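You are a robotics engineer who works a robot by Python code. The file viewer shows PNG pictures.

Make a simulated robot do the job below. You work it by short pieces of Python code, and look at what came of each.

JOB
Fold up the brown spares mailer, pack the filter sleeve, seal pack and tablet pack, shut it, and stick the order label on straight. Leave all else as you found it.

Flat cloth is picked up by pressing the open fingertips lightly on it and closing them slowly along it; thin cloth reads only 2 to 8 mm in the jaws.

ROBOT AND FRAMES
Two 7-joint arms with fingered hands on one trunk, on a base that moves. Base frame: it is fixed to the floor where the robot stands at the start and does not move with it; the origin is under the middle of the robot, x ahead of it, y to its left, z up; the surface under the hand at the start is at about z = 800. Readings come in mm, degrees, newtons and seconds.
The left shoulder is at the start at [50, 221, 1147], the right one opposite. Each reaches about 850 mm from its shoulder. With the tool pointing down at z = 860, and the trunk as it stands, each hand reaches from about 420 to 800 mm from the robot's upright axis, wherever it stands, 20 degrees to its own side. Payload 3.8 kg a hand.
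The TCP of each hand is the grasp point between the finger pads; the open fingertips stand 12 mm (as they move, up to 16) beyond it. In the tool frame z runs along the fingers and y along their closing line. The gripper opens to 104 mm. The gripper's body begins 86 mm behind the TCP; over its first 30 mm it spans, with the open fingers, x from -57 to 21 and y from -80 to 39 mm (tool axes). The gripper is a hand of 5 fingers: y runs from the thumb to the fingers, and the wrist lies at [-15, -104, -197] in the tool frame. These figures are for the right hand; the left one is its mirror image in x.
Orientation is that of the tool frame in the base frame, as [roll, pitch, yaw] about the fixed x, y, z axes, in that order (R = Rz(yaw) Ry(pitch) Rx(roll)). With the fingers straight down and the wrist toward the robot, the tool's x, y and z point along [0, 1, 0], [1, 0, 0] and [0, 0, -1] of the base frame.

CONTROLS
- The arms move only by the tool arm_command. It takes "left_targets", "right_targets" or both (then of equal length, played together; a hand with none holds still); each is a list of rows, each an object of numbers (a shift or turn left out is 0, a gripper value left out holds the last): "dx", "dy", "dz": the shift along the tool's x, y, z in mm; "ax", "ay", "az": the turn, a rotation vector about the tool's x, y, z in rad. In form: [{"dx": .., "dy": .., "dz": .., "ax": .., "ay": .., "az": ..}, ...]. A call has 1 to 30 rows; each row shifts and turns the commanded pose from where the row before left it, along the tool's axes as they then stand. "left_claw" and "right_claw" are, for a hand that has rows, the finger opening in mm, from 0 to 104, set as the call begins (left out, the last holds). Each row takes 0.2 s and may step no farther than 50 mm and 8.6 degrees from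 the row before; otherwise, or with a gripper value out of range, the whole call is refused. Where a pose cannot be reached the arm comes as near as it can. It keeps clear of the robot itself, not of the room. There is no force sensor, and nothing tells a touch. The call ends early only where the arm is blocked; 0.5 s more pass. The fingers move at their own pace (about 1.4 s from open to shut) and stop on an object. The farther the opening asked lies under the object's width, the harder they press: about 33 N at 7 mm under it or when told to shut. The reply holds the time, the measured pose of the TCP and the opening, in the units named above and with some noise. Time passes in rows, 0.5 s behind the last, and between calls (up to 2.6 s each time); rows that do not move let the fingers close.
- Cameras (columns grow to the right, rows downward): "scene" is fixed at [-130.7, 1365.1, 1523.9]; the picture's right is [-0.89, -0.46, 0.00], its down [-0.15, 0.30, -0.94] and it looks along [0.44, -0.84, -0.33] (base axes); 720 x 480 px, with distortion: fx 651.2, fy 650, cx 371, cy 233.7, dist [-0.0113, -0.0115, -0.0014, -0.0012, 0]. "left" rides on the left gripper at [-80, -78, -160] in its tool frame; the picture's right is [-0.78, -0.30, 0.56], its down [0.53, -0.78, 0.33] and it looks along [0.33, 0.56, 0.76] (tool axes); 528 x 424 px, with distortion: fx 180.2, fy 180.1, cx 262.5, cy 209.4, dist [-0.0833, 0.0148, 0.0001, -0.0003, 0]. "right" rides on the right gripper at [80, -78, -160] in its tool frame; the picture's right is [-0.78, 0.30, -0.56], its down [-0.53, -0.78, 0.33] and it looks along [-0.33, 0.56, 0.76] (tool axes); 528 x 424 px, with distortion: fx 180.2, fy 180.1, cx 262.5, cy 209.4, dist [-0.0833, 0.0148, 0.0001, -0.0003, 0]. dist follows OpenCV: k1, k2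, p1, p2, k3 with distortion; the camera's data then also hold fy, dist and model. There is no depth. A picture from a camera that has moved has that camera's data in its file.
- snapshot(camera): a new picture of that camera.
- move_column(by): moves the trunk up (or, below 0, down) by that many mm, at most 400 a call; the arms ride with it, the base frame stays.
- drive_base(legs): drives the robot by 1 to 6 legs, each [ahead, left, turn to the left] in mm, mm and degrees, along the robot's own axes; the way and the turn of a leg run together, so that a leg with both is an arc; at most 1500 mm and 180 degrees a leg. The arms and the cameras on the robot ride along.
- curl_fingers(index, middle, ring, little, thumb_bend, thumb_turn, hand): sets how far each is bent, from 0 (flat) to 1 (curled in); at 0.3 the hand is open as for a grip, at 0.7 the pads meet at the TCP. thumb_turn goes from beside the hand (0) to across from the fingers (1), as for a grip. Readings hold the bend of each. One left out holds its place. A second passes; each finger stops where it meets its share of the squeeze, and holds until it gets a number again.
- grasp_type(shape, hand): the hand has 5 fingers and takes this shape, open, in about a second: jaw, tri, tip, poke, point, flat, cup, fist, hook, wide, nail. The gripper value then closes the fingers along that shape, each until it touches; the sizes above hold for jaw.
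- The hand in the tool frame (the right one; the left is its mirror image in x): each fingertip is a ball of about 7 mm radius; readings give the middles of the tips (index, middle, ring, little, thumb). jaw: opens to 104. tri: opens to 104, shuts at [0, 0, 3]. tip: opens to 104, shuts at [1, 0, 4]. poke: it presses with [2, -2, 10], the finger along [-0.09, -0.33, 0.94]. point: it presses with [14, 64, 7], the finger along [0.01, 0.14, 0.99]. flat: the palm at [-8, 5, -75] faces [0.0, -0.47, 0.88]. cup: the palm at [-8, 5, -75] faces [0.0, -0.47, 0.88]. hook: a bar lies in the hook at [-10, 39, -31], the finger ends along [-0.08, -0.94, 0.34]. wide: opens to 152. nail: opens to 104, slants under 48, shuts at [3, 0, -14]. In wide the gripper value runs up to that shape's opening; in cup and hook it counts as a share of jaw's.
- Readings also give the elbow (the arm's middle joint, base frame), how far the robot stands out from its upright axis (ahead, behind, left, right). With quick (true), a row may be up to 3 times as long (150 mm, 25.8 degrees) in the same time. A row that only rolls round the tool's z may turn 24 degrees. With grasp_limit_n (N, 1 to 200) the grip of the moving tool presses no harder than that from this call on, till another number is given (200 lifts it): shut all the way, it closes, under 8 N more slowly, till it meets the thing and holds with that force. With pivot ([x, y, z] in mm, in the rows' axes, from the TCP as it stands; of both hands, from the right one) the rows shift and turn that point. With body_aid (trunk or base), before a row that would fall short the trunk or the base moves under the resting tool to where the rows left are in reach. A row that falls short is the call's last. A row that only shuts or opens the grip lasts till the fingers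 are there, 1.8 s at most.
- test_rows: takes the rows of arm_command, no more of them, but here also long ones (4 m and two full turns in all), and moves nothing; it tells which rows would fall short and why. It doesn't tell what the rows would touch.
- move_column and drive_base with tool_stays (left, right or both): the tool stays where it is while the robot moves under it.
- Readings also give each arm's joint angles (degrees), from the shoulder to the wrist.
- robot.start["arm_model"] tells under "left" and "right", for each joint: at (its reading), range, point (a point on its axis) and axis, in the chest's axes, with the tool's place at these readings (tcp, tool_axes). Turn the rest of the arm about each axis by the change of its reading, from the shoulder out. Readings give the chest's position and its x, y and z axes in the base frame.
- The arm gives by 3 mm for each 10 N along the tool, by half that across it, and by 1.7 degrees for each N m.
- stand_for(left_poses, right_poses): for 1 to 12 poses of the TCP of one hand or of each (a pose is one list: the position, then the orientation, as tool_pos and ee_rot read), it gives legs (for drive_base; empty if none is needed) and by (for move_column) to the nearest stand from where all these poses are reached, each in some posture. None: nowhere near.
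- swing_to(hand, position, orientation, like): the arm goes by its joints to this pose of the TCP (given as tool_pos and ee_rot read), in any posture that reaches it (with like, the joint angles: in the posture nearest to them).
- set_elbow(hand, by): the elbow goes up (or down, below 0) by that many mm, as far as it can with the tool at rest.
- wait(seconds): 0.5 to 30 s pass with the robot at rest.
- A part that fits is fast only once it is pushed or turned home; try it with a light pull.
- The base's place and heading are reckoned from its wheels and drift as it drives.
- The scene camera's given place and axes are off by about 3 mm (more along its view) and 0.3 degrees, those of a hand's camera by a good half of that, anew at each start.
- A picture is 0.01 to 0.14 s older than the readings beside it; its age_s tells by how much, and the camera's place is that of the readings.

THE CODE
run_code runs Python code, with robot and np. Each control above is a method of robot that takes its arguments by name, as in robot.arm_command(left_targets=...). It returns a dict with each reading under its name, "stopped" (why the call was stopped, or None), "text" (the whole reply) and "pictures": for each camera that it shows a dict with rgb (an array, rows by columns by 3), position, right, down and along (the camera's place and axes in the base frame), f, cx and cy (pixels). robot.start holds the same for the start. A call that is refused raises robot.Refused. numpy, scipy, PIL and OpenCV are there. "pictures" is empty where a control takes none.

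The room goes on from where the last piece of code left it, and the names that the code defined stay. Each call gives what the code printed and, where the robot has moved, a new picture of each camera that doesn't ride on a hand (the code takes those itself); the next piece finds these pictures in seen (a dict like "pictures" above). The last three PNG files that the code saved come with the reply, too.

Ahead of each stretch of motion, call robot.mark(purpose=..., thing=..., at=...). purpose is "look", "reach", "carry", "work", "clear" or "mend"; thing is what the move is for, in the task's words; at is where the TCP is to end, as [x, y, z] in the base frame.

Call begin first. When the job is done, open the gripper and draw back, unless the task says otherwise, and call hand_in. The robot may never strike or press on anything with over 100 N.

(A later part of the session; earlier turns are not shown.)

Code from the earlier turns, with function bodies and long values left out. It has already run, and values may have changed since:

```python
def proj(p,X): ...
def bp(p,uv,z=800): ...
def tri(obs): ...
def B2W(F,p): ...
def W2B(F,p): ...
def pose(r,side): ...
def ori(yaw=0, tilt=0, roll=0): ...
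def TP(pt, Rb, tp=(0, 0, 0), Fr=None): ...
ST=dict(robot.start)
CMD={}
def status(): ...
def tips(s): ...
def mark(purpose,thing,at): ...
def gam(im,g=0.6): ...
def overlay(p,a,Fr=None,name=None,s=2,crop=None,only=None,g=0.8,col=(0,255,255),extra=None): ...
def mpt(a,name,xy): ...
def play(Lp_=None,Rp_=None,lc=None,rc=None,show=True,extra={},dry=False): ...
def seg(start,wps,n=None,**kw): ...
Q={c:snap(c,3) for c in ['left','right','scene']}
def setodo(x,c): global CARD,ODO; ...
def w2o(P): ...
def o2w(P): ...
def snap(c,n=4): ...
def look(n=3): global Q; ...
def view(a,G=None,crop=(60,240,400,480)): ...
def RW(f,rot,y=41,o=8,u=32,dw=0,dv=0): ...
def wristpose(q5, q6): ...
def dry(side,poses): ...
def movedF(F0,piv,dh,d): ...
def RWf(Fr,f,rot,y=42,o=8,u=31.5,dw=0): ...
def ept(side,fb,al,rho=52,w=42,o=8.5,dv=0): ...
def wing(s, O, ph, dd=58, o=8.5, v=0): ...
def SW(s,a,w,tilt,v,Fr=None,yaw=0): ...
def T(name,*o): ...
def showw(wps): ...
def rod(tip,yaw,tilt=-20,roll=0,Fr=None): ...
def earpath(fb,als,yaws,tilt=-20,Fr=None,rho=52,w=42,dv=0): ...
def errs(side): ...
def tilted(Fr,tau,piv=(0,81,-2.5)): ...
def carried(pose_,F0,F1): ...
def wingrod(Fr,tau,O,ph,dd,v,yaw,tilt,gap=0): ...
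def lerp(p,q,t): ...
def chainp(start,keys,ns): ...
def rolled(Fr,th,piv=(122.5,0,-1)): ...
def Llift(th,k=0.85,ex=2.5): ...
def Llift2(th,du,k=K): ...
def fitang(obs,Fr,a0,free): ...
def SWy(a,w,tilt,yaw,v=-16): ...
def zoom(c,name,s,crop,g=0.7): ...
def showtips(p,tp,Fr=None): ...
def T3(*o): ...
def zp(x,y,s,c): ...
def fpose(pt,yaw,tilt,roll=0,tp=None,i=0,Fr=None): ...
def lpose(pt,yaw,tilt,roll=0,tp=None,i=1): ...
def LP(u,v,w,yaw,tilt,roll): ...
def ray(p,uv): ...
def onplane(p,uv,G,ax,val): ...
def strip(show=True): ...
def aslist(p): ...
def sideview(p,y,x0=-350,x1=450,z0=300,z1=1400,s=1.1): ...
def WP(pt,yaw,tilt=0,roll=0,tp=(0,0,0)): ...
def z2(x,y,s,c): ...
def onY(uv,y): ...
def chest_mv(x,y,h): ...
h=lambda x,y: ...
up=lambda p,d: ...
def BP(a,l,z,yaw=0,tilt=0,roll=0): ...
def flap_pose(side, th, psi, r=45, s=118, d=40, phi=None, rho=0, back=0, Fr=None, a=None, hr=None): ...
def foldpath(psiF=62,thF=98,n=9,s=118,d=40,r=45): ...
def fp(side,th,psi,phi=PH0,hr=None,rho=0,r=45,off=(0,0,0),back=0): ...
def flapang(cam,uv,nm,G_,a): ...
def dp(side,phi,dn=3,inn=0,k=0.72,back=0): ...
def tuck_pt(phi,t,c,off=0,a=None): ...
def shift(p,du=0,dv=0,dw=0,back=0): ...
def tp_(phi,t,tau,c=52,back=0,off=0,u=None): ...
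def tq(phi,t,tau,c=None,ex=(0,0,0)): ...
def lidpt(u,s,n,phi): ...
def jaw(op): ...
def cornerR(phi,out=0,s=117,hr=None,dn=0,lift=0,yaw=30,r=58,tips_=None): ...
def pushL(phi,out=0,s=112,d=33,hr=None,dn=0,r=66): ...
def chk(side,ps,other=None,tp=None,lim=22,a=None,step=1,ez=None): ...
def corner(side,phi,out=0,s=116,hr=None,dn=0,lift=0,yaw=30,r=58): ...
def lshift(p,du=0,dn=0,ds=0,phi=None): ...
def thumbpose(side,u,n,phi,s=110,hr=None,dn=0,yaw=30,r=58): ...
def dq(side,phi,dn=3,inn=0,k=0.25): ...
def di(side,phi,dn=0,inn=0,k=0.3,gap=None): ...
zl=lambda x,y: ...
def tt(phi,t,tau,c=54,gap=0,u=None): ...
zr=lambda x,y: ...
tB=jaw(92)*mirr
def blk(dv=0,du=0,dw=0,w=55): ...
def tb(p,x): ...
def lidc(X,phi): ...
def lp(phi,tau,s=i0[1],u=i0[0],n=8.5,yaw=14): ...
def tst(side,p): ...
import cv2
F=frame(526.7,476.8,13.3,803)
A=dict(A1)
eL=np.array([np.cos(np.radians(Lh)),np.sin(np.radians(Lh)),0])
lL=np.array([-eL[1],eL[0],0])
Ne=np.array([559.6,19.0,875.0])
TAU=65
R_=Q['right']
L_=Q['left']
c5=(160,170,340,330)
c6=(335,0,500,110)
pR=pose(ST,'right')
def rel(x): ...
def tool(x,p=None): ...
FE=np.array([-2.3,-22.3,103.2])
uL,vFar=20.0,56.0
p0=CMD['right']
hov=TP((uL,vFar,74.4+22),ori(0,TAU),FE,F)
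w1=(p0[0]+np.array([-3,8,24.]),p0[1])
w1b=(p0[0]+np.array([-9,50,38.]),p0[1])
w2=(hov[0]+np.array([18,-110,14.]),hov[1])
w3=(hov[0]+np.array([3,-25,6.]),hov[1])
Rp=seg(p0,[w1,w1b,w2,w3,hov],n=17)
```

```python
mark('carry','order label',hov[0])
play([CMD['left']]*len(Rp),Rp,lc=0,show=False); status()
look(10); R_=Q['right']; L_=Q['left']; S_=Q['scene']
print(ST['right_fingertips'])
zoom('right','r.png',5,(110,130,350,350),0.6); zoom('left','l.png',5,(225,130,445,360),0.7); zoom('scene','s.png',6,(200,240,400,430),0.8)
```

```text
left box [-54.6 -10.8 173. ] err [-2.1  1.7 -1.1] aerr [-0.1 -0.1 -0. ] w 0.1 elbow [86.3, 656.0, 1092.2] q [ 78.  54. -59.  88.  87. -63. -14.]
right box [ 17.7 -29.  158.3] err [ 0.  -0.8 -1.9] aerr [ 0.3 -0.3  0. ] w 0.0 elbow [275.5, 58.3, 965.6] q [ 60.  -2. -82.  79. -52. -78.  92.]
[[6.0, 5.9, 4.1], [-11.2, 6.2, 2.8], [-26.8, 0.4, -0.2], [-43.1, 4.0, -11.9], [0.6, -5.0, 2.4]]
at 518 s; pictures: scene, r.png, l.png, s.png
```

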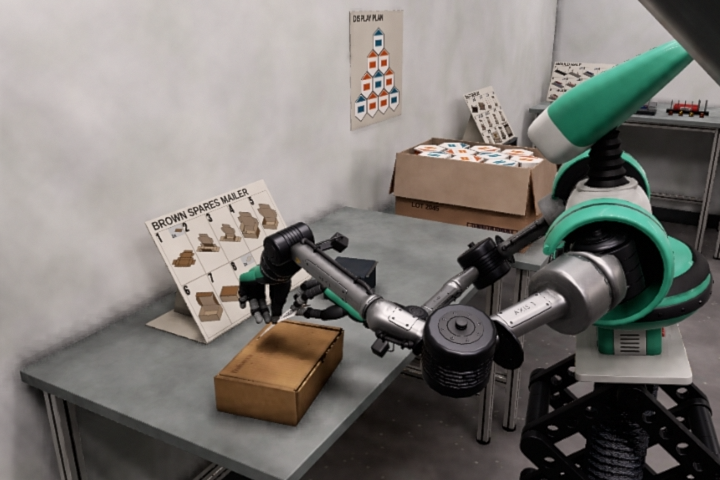

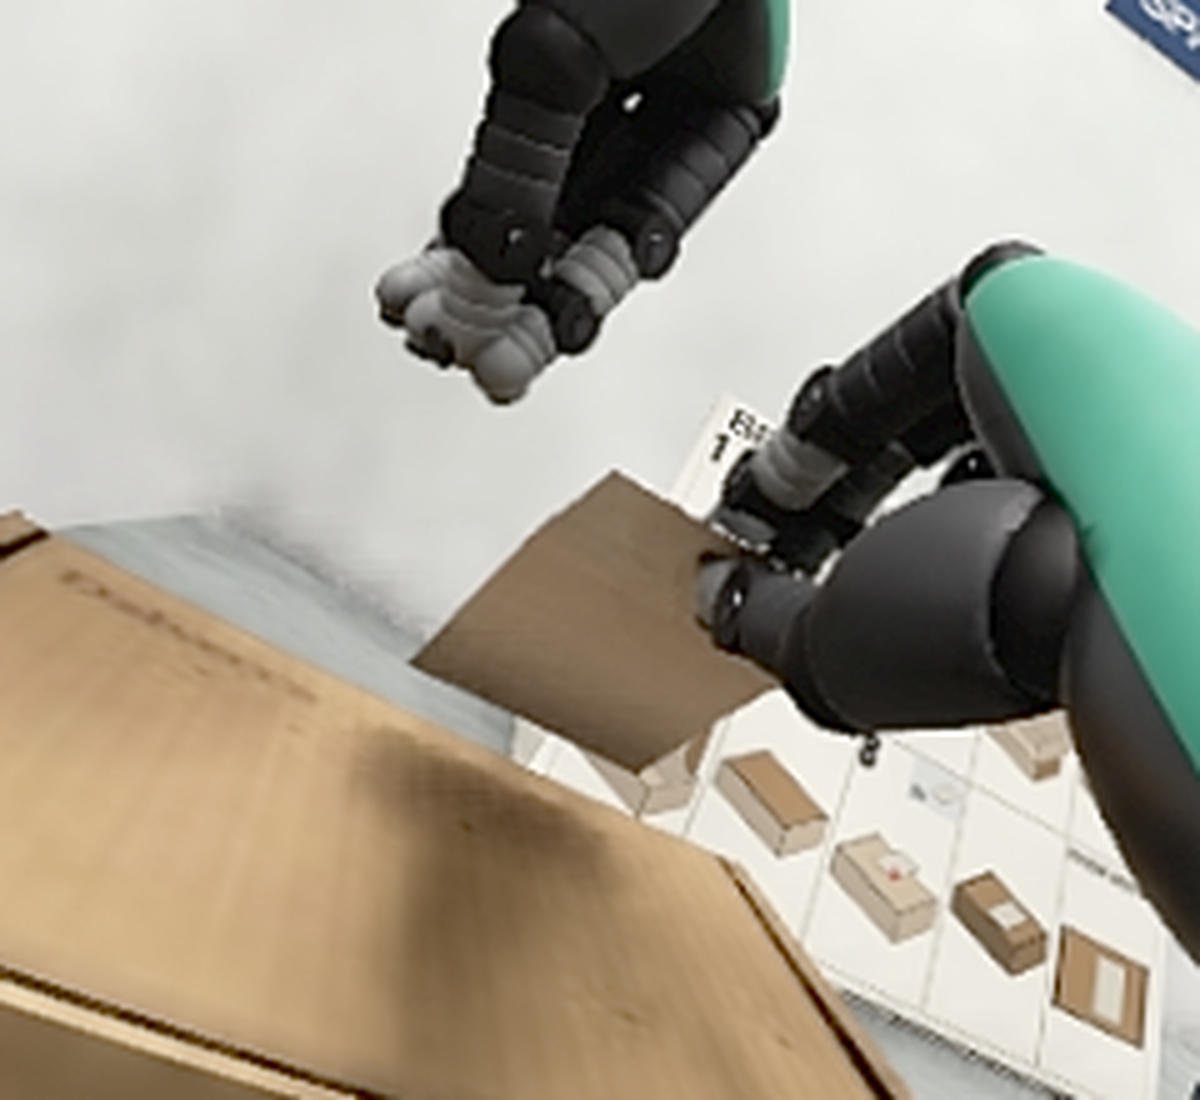

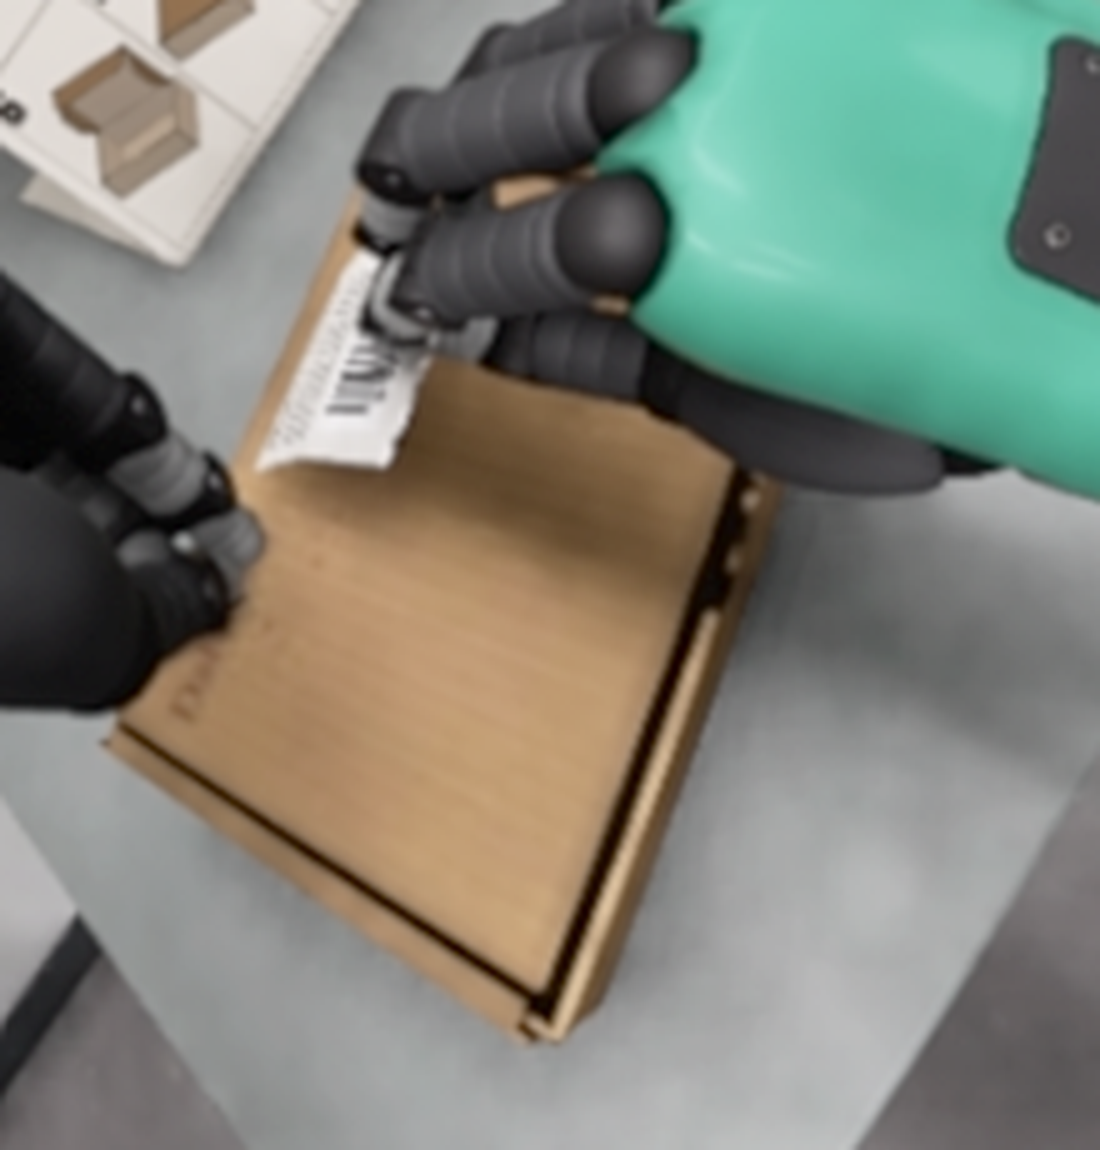

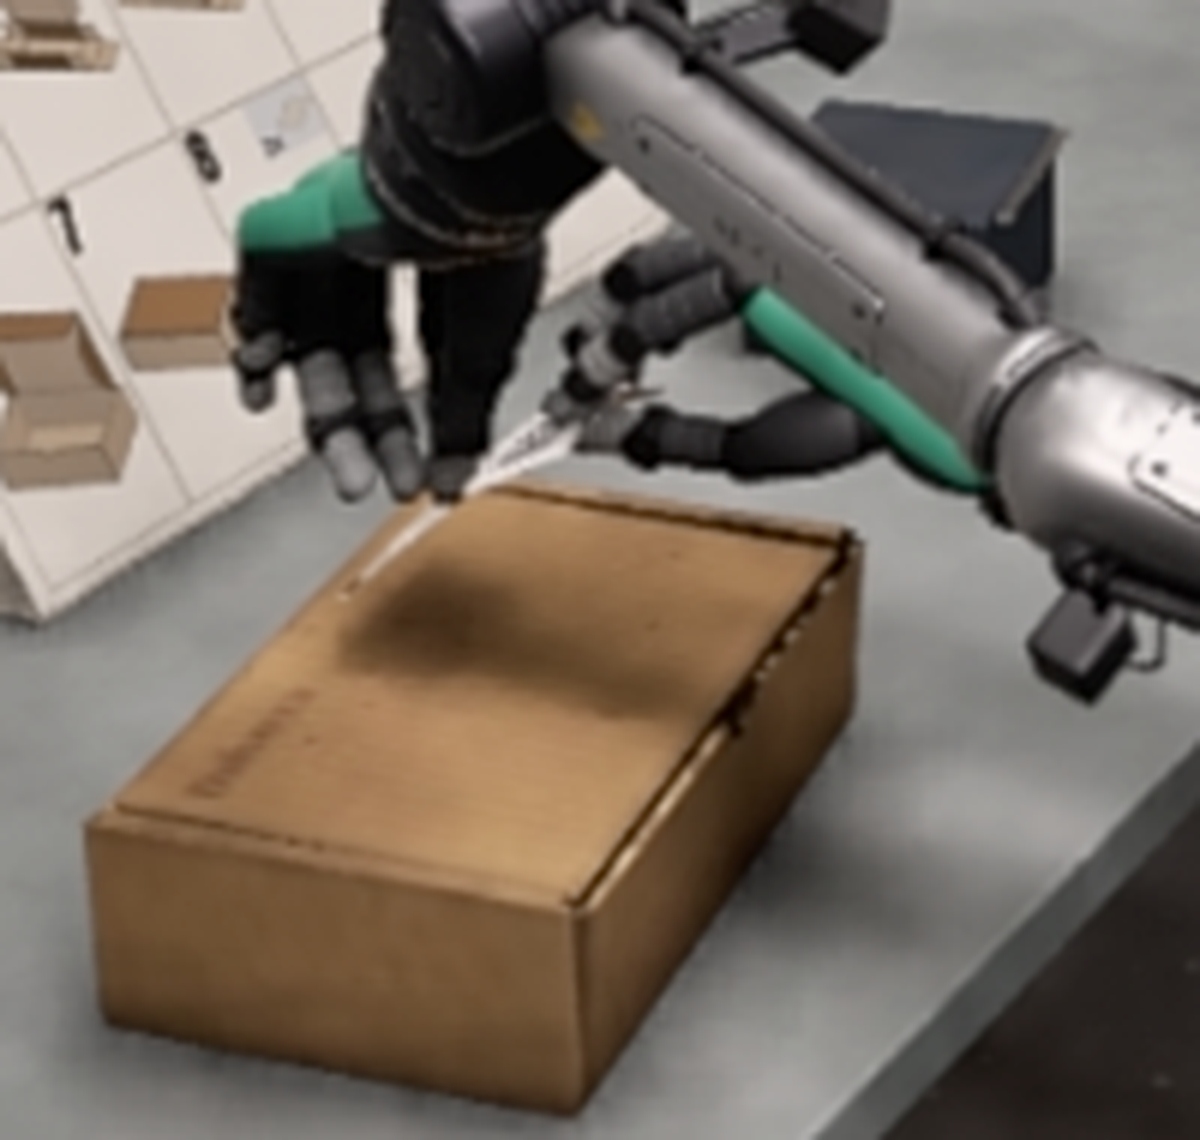

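```python
c7=(110,130,350,350); c8=(225,130,445,360)
pR=pose(ST,'right')
X={}
for k,a_,b_ in (('FL',(410,662),(256,470)),('NL',(615,469),(388,468)),('lid00',(52,537),(122,722))):
    x,e=tri([(R_,z2(*a_,5,c7)),(L_,z2(*b_,5,c8))]); X[k]=x; print(k,W2B(F,x),tool(x),np.round(e,1).tolist())
wF=W2B(F,X['FL'])[2]
for dz in (-1.5,0,1.5):
    x=bp(R_,z2(638,773,5,c7),803+wF+dz)[0]; print('FR',W2B(F,x),np.linalg.norm(x-X['FL']))
print('model lid00',mpt(A,'lid',(-111,0)))
for nm,p_,uv,w in (('L lid(-111,0)',L_,z2(122,722,5,c8),74.5),('L lid(-111,152)',L_,z2(543,988,5,c8),71.8),('R lid(-111,0)',R_,z2(52,537,5,c7),74.5),('R lid(111,0)',R_,z2(722,860,5,c7),74.5)):
    print(nm,W2B(F,bp(p_,uv,803+w)[0]))
overlay(R_,A,F,'r.png',s=2); overlay(L_,A,F,'l.png',s=5,crop=c8)
```

```text
FL [-17.   51.4  91.3] [ 35.  -27.1 100.9] [[0.2, 0.1], [-0.1, 0.2]]
NL [-18.8 -36.6 162.3] [36.5  0.6 -8.7] [[0.0, 0.0], [-0.0, 0.0]]
lid00 [-113.3   75.3   71.5] [131.5 -34.7 130.7] [[-0.2, -0.1], [0.1, -0.2]]
FR [61.7 57.7 89.8] 78.94666124972122
FR [58.9 51.6 91.3] 75.87860787088115
FR [56.1 45.6 92.8] 73.31644781519785
model lid00 [-111.    72.9   73.3]
L lid(-111,0) [-112.9   72.8   74.5]
L lid(-111,152) [-111.2  -79.2   71.8]
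R lid(-111,0) [-111.1   65.1   74.5]
R lid(111,0) [106.9  63.4  74.5]
at 518 s; pictures: r.png, l.png
```

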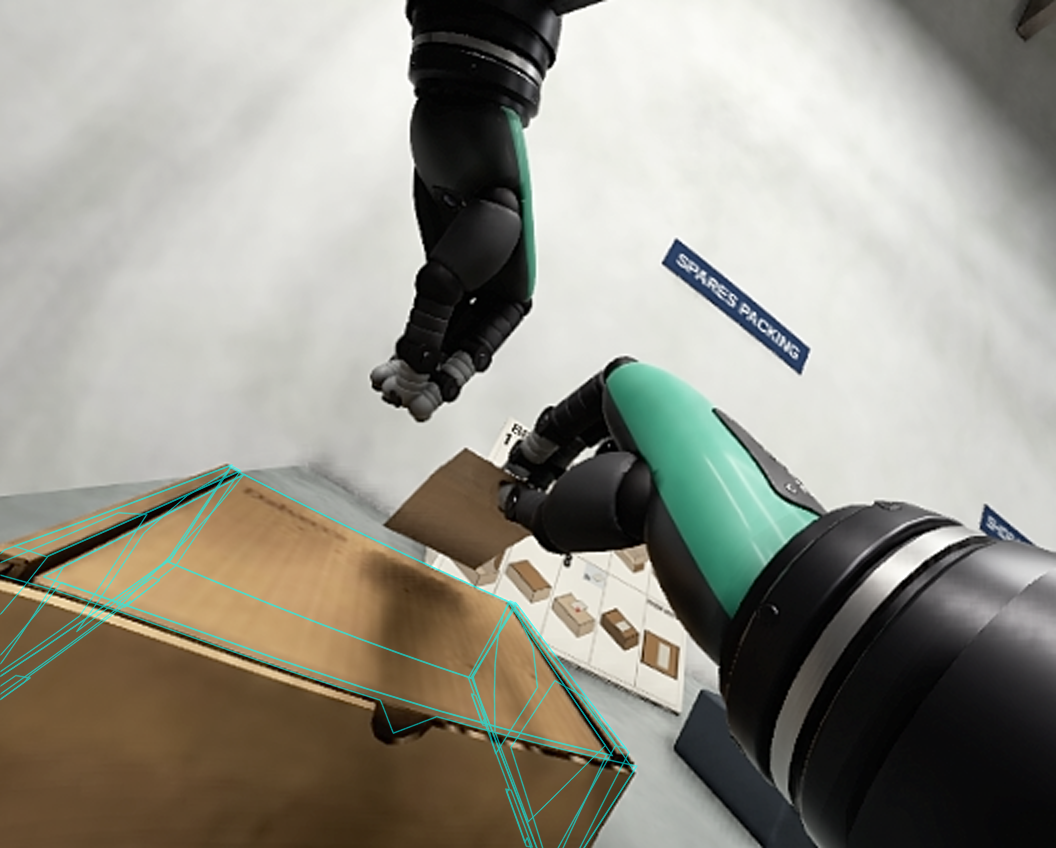

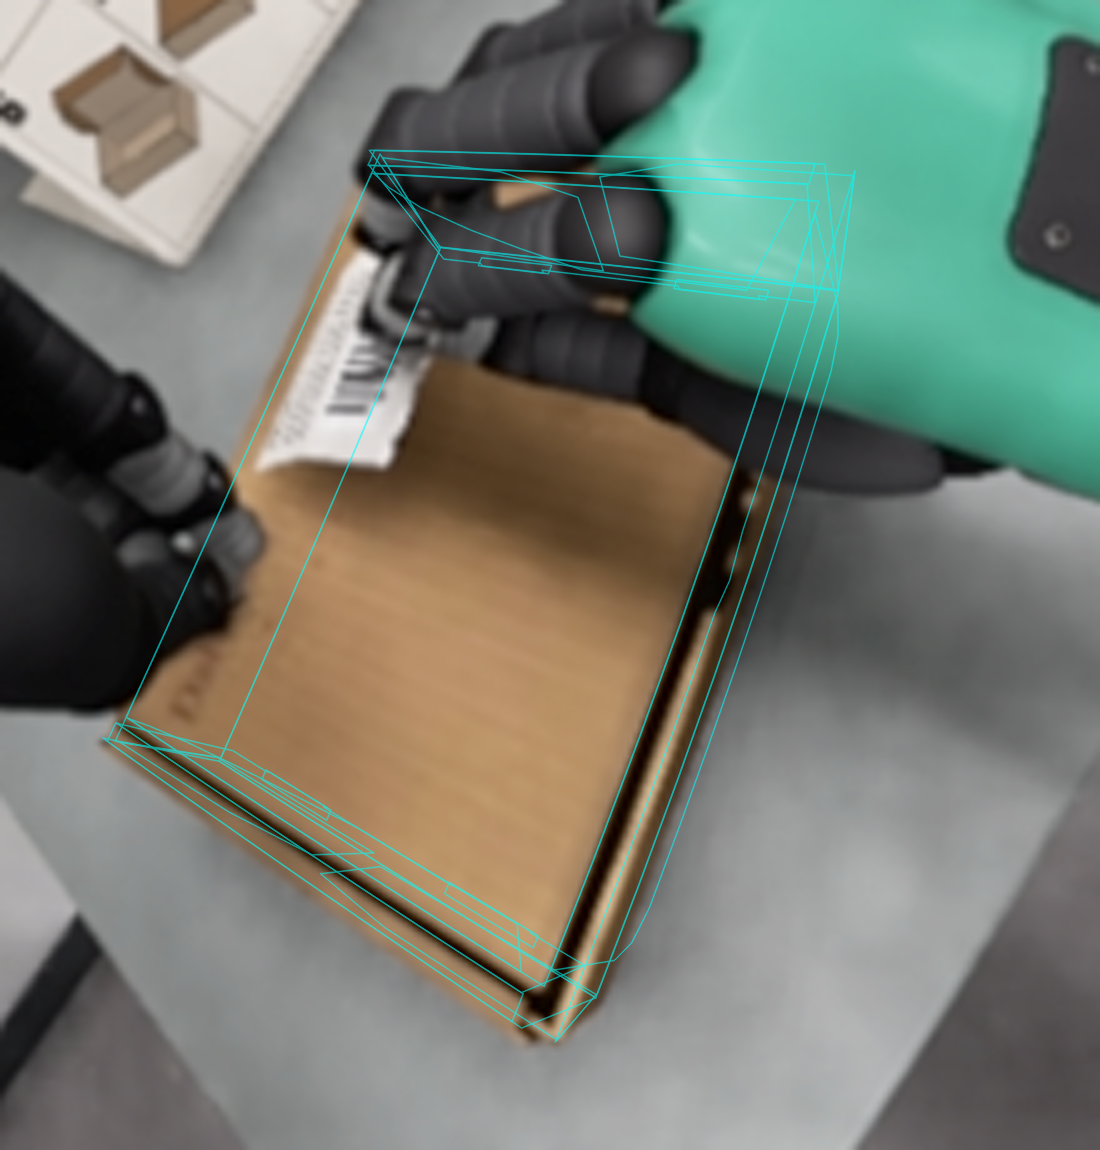

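```python
def RL(v,w,tau=TAU,u=17.0,yaw=0.6): return TP((u,v+0.6,w+1.3),ori(yaw,tau),(0,0,0),F)
wl=73.0
keys=[RL(-26,wl+72),RL(-26.3,wl+66),RL(-33,wl+57),RL(-39,wl+47),RL(-44,wl+35),RL(-47.8,wl+23)]
Rp=[keys[0]]+[keys[1]]+seg(keys[1],keys[2:],n=8)
Rp=[lerp(CMD['right'],keys[0],0.5)]+Rp
d_=dry('right',Rp); print(d_)
chk('right',Rp,other=[CMD['left']],tp=jaw(0),a=A,lim=30,step=2)
```

```text
every row is in reach
1 [ 17. -27. 153.] [ 59  -2 -82  79 -52 -78  93] 0 el [ 350. -340.  160.] 
3 [ 17. -26. 140.] [ 59  -2 -83  77 -53 -77  95] 0 el [ 349. -343.  158.] 
5 [ 17. -32. 132.] [ 58  -2 -84  77 -54 -78  95] 0 el [ 349. -346.  154.] 
7 [ 17. -39. 120.] [ 57  -2 -85  77 -55 -79  96] 0 el [ 349. -350.  149.] f:thumb 24 | lid:thumb 24 | t:thumb 27
9 [ 17. -44. 107.] [ 56  -2 -86  76 -56 -79  98] 0 el [ 348. -354.  145.] f:thumb 12 | lid:thumb 11 | t:thumb 13
11 [ 17. -47.  97.] [ 55  -2 -86  75 -57 -79  99] 0 el [ 347. -356.  142.] f:thumb 2 | lid:thumb 1,middle 23,index 23 | t:thumb 3
at 518 s; pictures: scene
```

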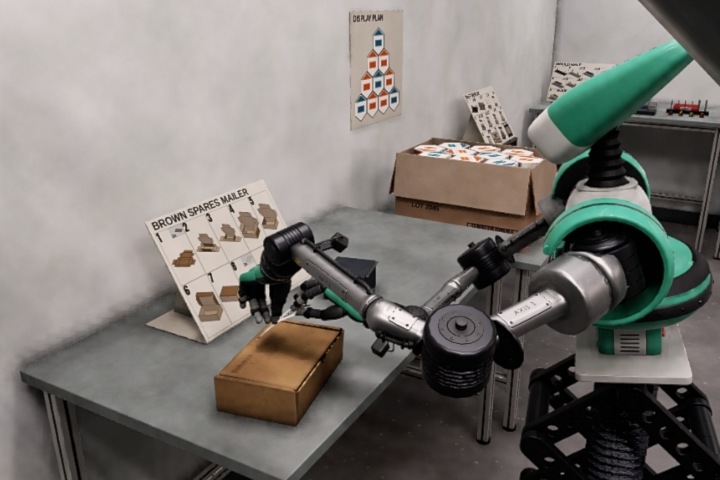

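```python
keys=[RL(-26,wl+72),RL(-26.3,wl+66),RL(-33,wl+57),RL(-39,wl+47),RL(-43,wl+38),RL(-45.8,wl+30)]
Rp=[lerp(CMD['right'],keys[0],0.5),keys[0],keys[1]]+seg(keys[1],keys[2:],n=7)
mark('carry','order label, far end onto the lid',keys[-1][0])
play(None,Rp,show=False); status()
look(10); R_=Q['right']; L_=Q['left']; S_=Q['scene']
print(ST['right_fingertips'])
zoom('right','r.png',5,c7,0.6); zoom('left','l.png',5,c8,0.7); zoom('scene','s.png',6,(200,240,400,430),0.8)
```

```text
left box [-54.6 -10.9 172.9] err [-2.1  1.6 -1.2] aerr [-0.1 -0.1 -0. ] w 0.1 elbow [86.3, 656.0, 1092.2] q [ 78.  54. -59.  88.  87. -63. -14.]
right box [ 18.3 -45.1 102.4] err [ 1.3  0.1 -1.9] aerr [ 0.1 -0.2  0. ] w 0.0 elbow [270.2, 57.6, 956.9] q [ 58.  -2. -90.  75. -53. -82. 100.]
[[6.2, 4.5, 3.8], [-10.4, 7.0, 2.7], [-26.8, 0.4, -0.2], [-43.1, 4.0, -11.9], [-0.2, -6.0, 2.5]]
at 520 s; pictures: scene, r.png, l.png, s.png
```

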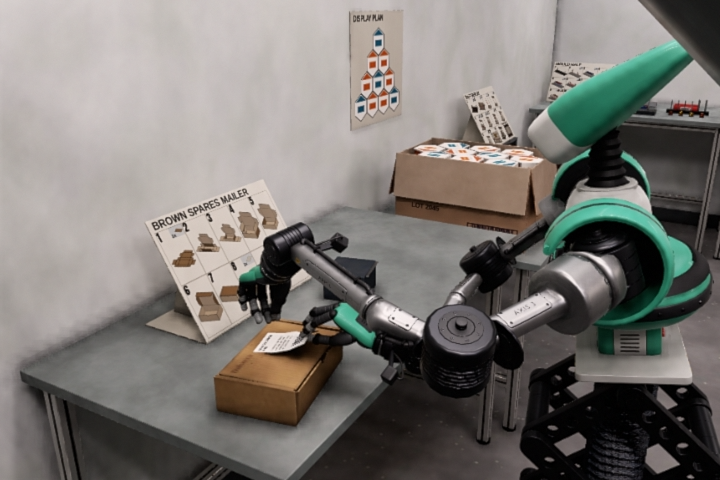

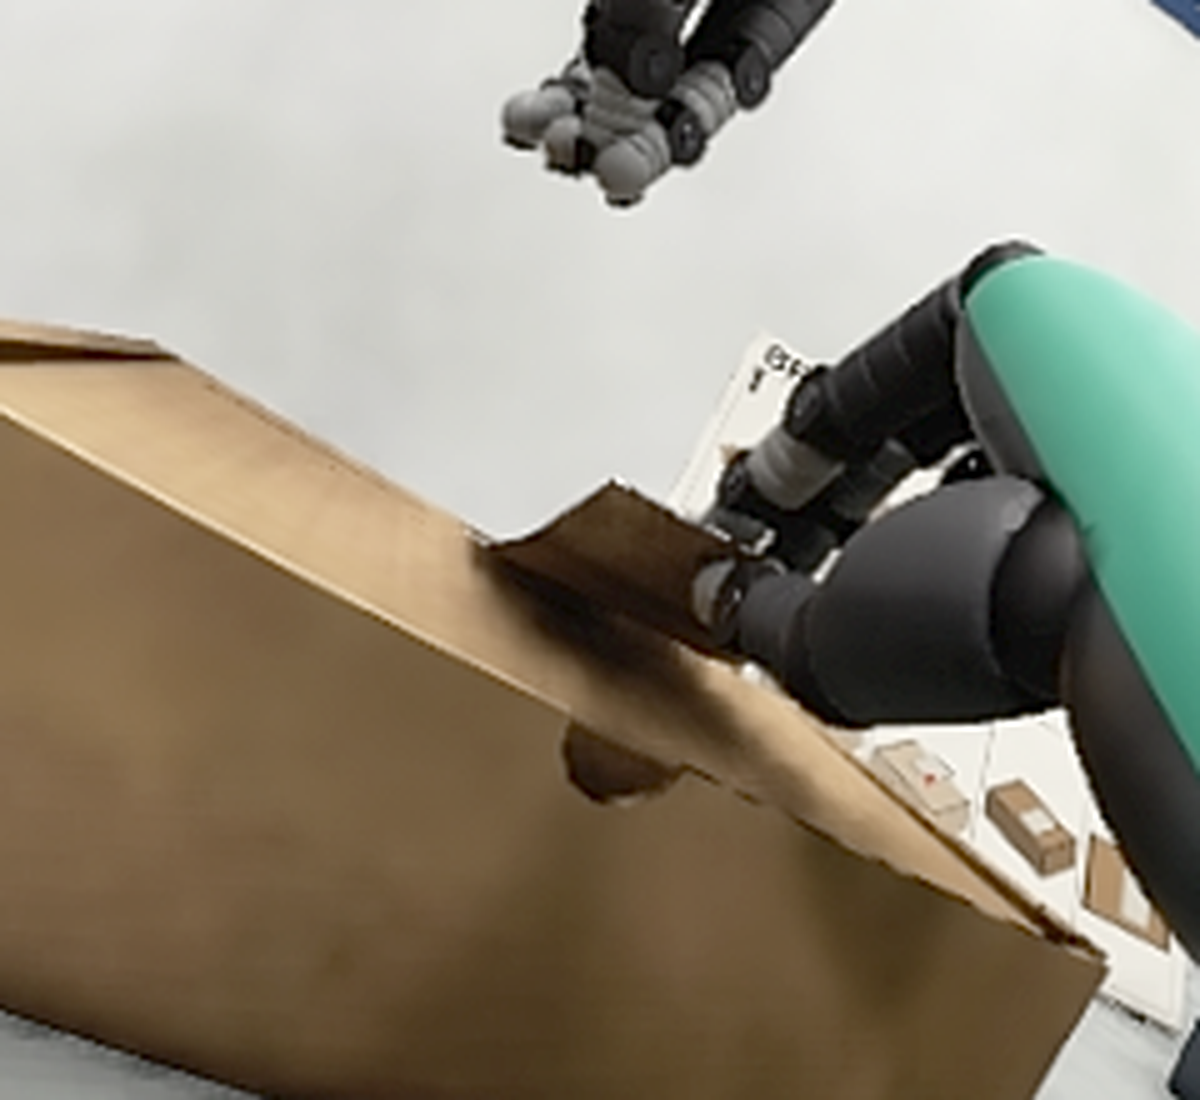

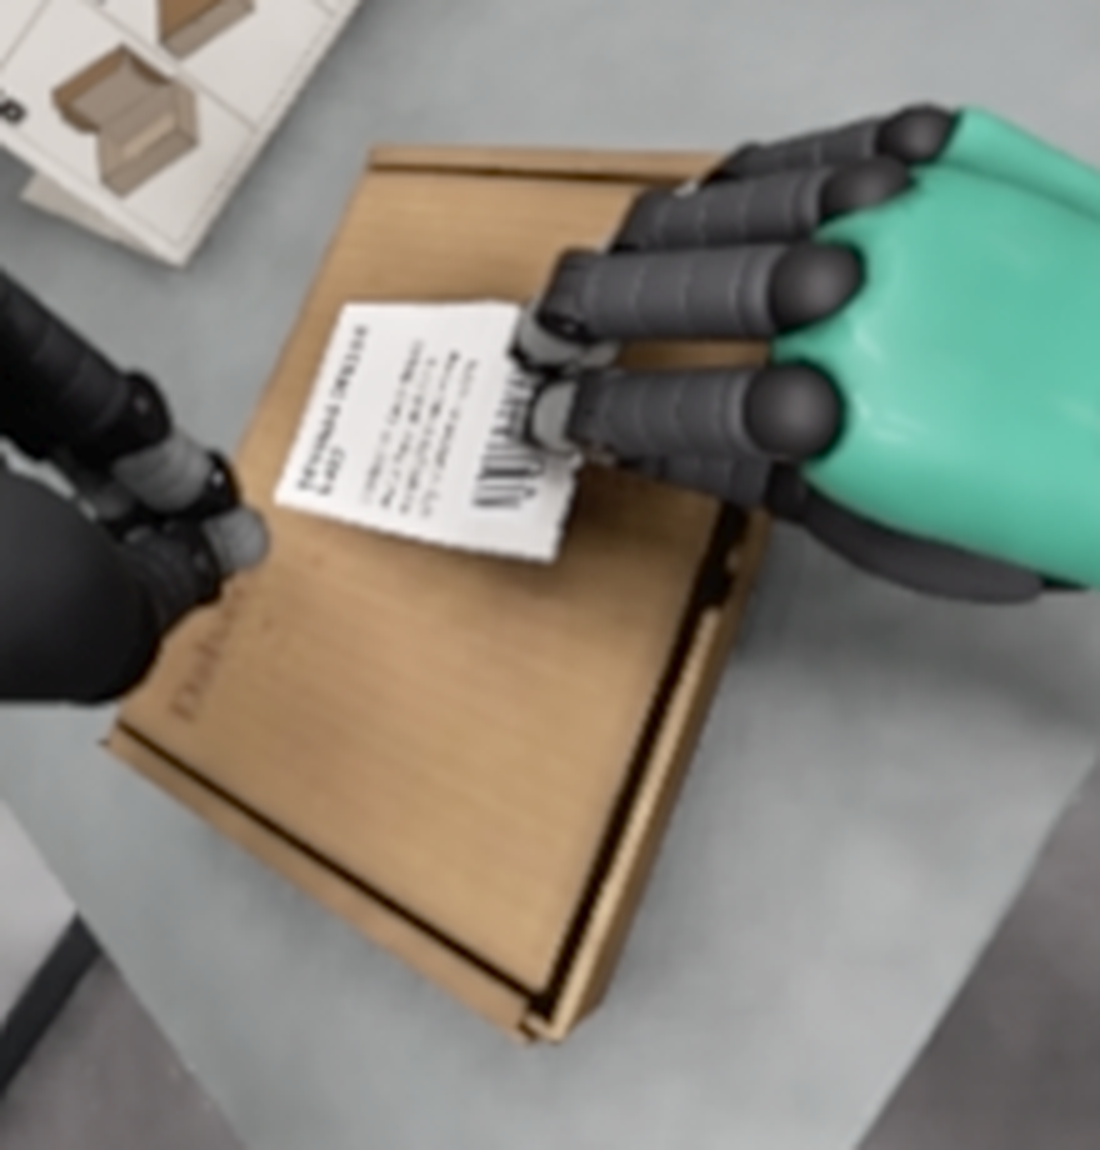

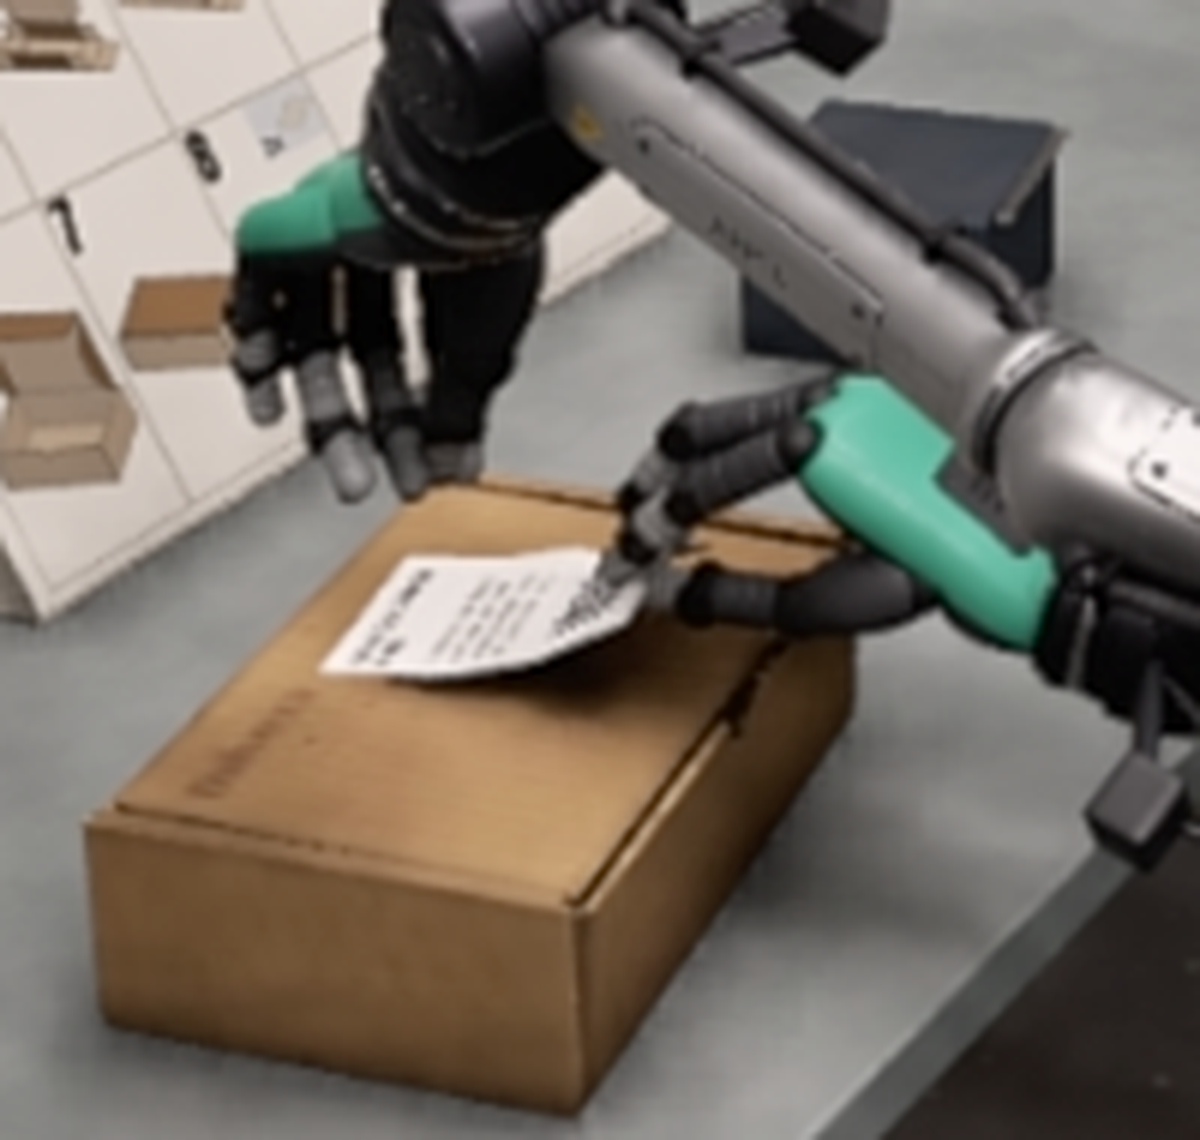

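```python
pR=pose(ST,'right')
def onl(uv,w,p_=None,c=c8,s=5): return W2B(F,bp(L_ if p_ is None else p_,z2(*uv,s,c),803+w)[0])
for w in (73.5,75):
    FLb,FRb=onl((275,497),w),onl((346,303),w); h0,h1,f0=onl((122,722),w),onl((367,168),w),onl((543,988),w-2.7)
    print(w,'FL',FLb,'FR',FRb,'hinge',h0,h1,'front',f0)
    print(' far edge ang',np.degrees(np.arctan2(*(FRb-FLb)[1::-1])).round(2),'hinge ang',np.degrees(np.arctan2(*(h1-h0)[1::-1])).round(2),'lid left edge',np.degrees(np.arctan2(-(h0-f0)[0],(h0-f0)[1])).round(2))
x,e=tri([(R_,z2(613,480,5,c7)),(L_,z2(552,561,5,c8))]); NLb=W2B(F,x); print('NL',NLb,tool(x),e,'left edge',np.degrees(np.arctan2(-(FLb-NLb)[0],(FLb-NLb)[1])).round(2))
print(tips('left'),tips('right'))
```

```text
73.5 FL [-20.8  52.8  73.5] FR [54.9 58.7 73.5] hinge [-113.2   73.4   73.5] [112.9  75.8  73.5] front [-111.5  -79.    70.8]
 far edge ang 4.45 hinge ang 0.6 lid left edge 0.64
75 FL [-21.   51.6  75. ] FR [54.3 57.5 75. ] hinge [-112.8   72.1   75. ] [111.9  74.5  75. ] front [-111.1  -79.3   72.3]
 far edge ang 4.45 hinge ang 0.6 lid left edge 0.64
NL [-17.2 -54.4 104.1] [35.6 -2.1 -8.8] [array([0.2, 0.1]), array([-0.1,  0.2])] left edge 2.1
[[-46.6 -13.4 169.3]
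 [-58.9  -3.1 170.2]
 [-71.8  10.4 173.6]
 [-62.4  43.2 187.3]
 [-52.4  -8.4 173.5]] [[ 12.  -39.8 104.9]
 [ 28.6 -39.6 107.6]
 [ 45.1 -44.9 102.9]
 [ 61.5 -53.8 111.2]
 [ 18.5 -45.4  95.9]]
at 520 s; pictures: none, as the robot has not moved
```

```python
def lidortho(p,name,s=4,w=74.0,G=None,g=0.8,lines=True):
    G=F if G is None else G
    us=np.arange(-130,130,1/s); vs=np.arange(95,-95,-1/s)
    U,V=np.meshgrid(us,vs); W=w+0.017*(V-56)
    P=G['O']+np.stack([U,V,W],-1).reshape(-1,3)@G['R'].T
    uv=np.array(proj(p,P))[:,:2].astype(np.float32)
    im=cv2.remap(gam(p['rgb'],g).astype(np.uint8),uv[:,0].reshape(U.shape),uv[:,1].reshape(U.shape),cv2.INTER_CUBIC)
    out=im.copy()
    if lines:
        for u in (-111,-18,58,111): cv2.line(out,(int((u+130)*s),0),(int((u+130)*s),out.shape[0]),(0,255,255),1)
        for v in (73,54.5,-60.5,-79): cv2.line(out,(0,int((95-v)*s)),(out.shape[1],int((95-v)*s)),(0,255,255),1)
    from PIL import Image
    Image.fromarray(out).save(name); return im
look(16); L_,S_,R_=Q['left'],Q['scene'],Q['right']
im=lidortho(L_,'l.png')
zoom('scene','s.png',9,(210,310,350,400),0.8)
```

```text
at 520 s; pictures: l.png, s.png
```

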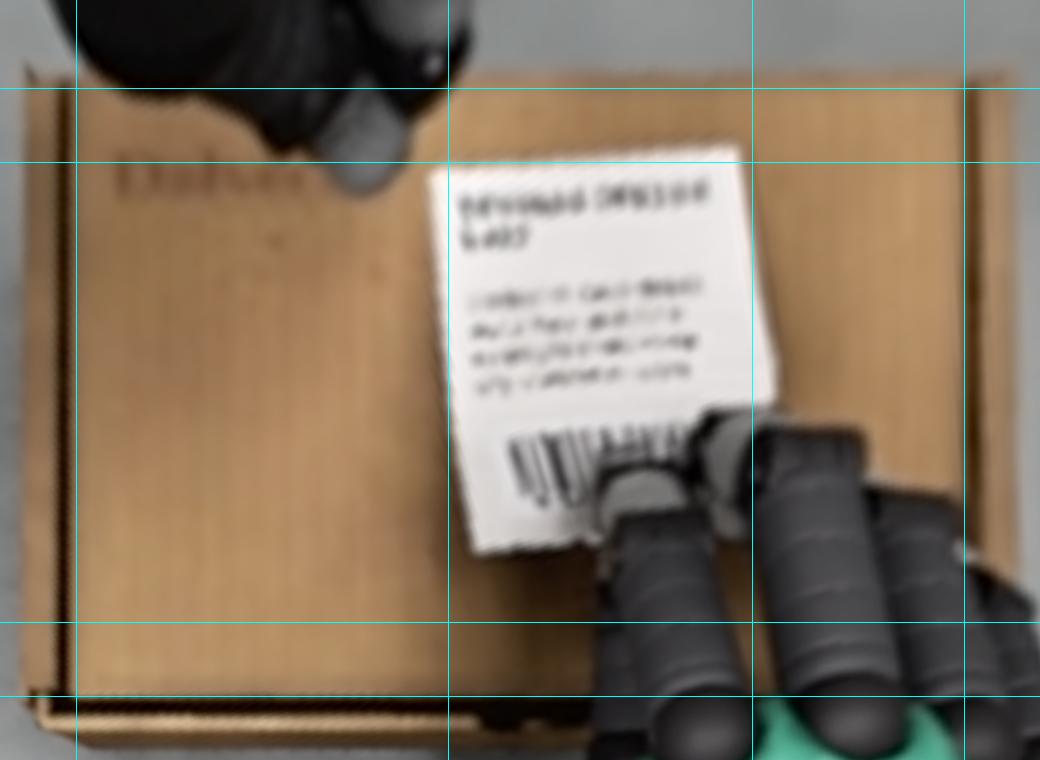

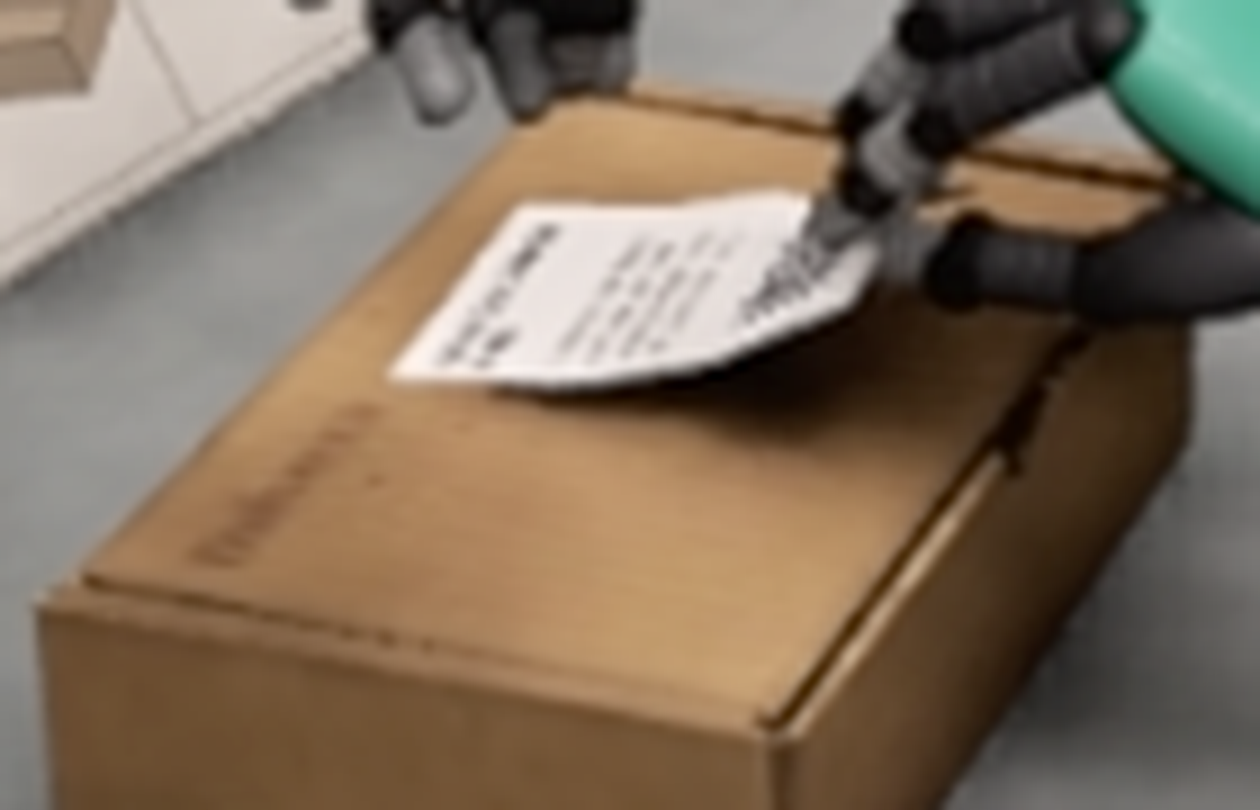

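```python
def rotv(p,ptb,deg):
    c=B2W(F,np.array(ptb,float)); a=np.radians(deg); Rm=np.array([[np.cos(a),-np.sin(a),0],[np.sin(a),np.cos(a),0],[0,0,1]])
    return (c+Rm@(p[0]-c),Rm@p[1])
p0=CMD['right']; p1=rotv(p0,(18,20,75),-4.0)
Rp=[lerp(p0,p1,t_) for t_ in (0.25,0.5,0.75,1)]
mark('work','order label, set it straight',p1[0])
play(None,Rp,show=False); status()
look(12); L_,S_,R_=Q['left'],Q['scene'],Q['right']
im=lidortho(L_,'l.png')
zoom('scene','s.png',9,(210,310,350,400),0.8); zoom('right','r.png',8,(160,190,310,310),0.5)
```

```text
left box [-54.7 -11.  173.1] err [-2.2  1.5 -1. ] aerr [-0.1 -0.1 -0. ] w 0.1 elbow [87.6, 655.5, 1092.5] q [ 78.  54. -59.  88.  87. -63. -14.]
right box [ 14.1 -45.8 104.7] err [ 1.7 -0.8  0.4] aerr [ 0.1 -0.3  0. ] w 0.0 elbow [261.8, 75.1, 957.9] q [ 58.  -6. -89.  71. -53. -84.  99.]
at 521 s; pictures: scene, l.png, s.png, r.png
```

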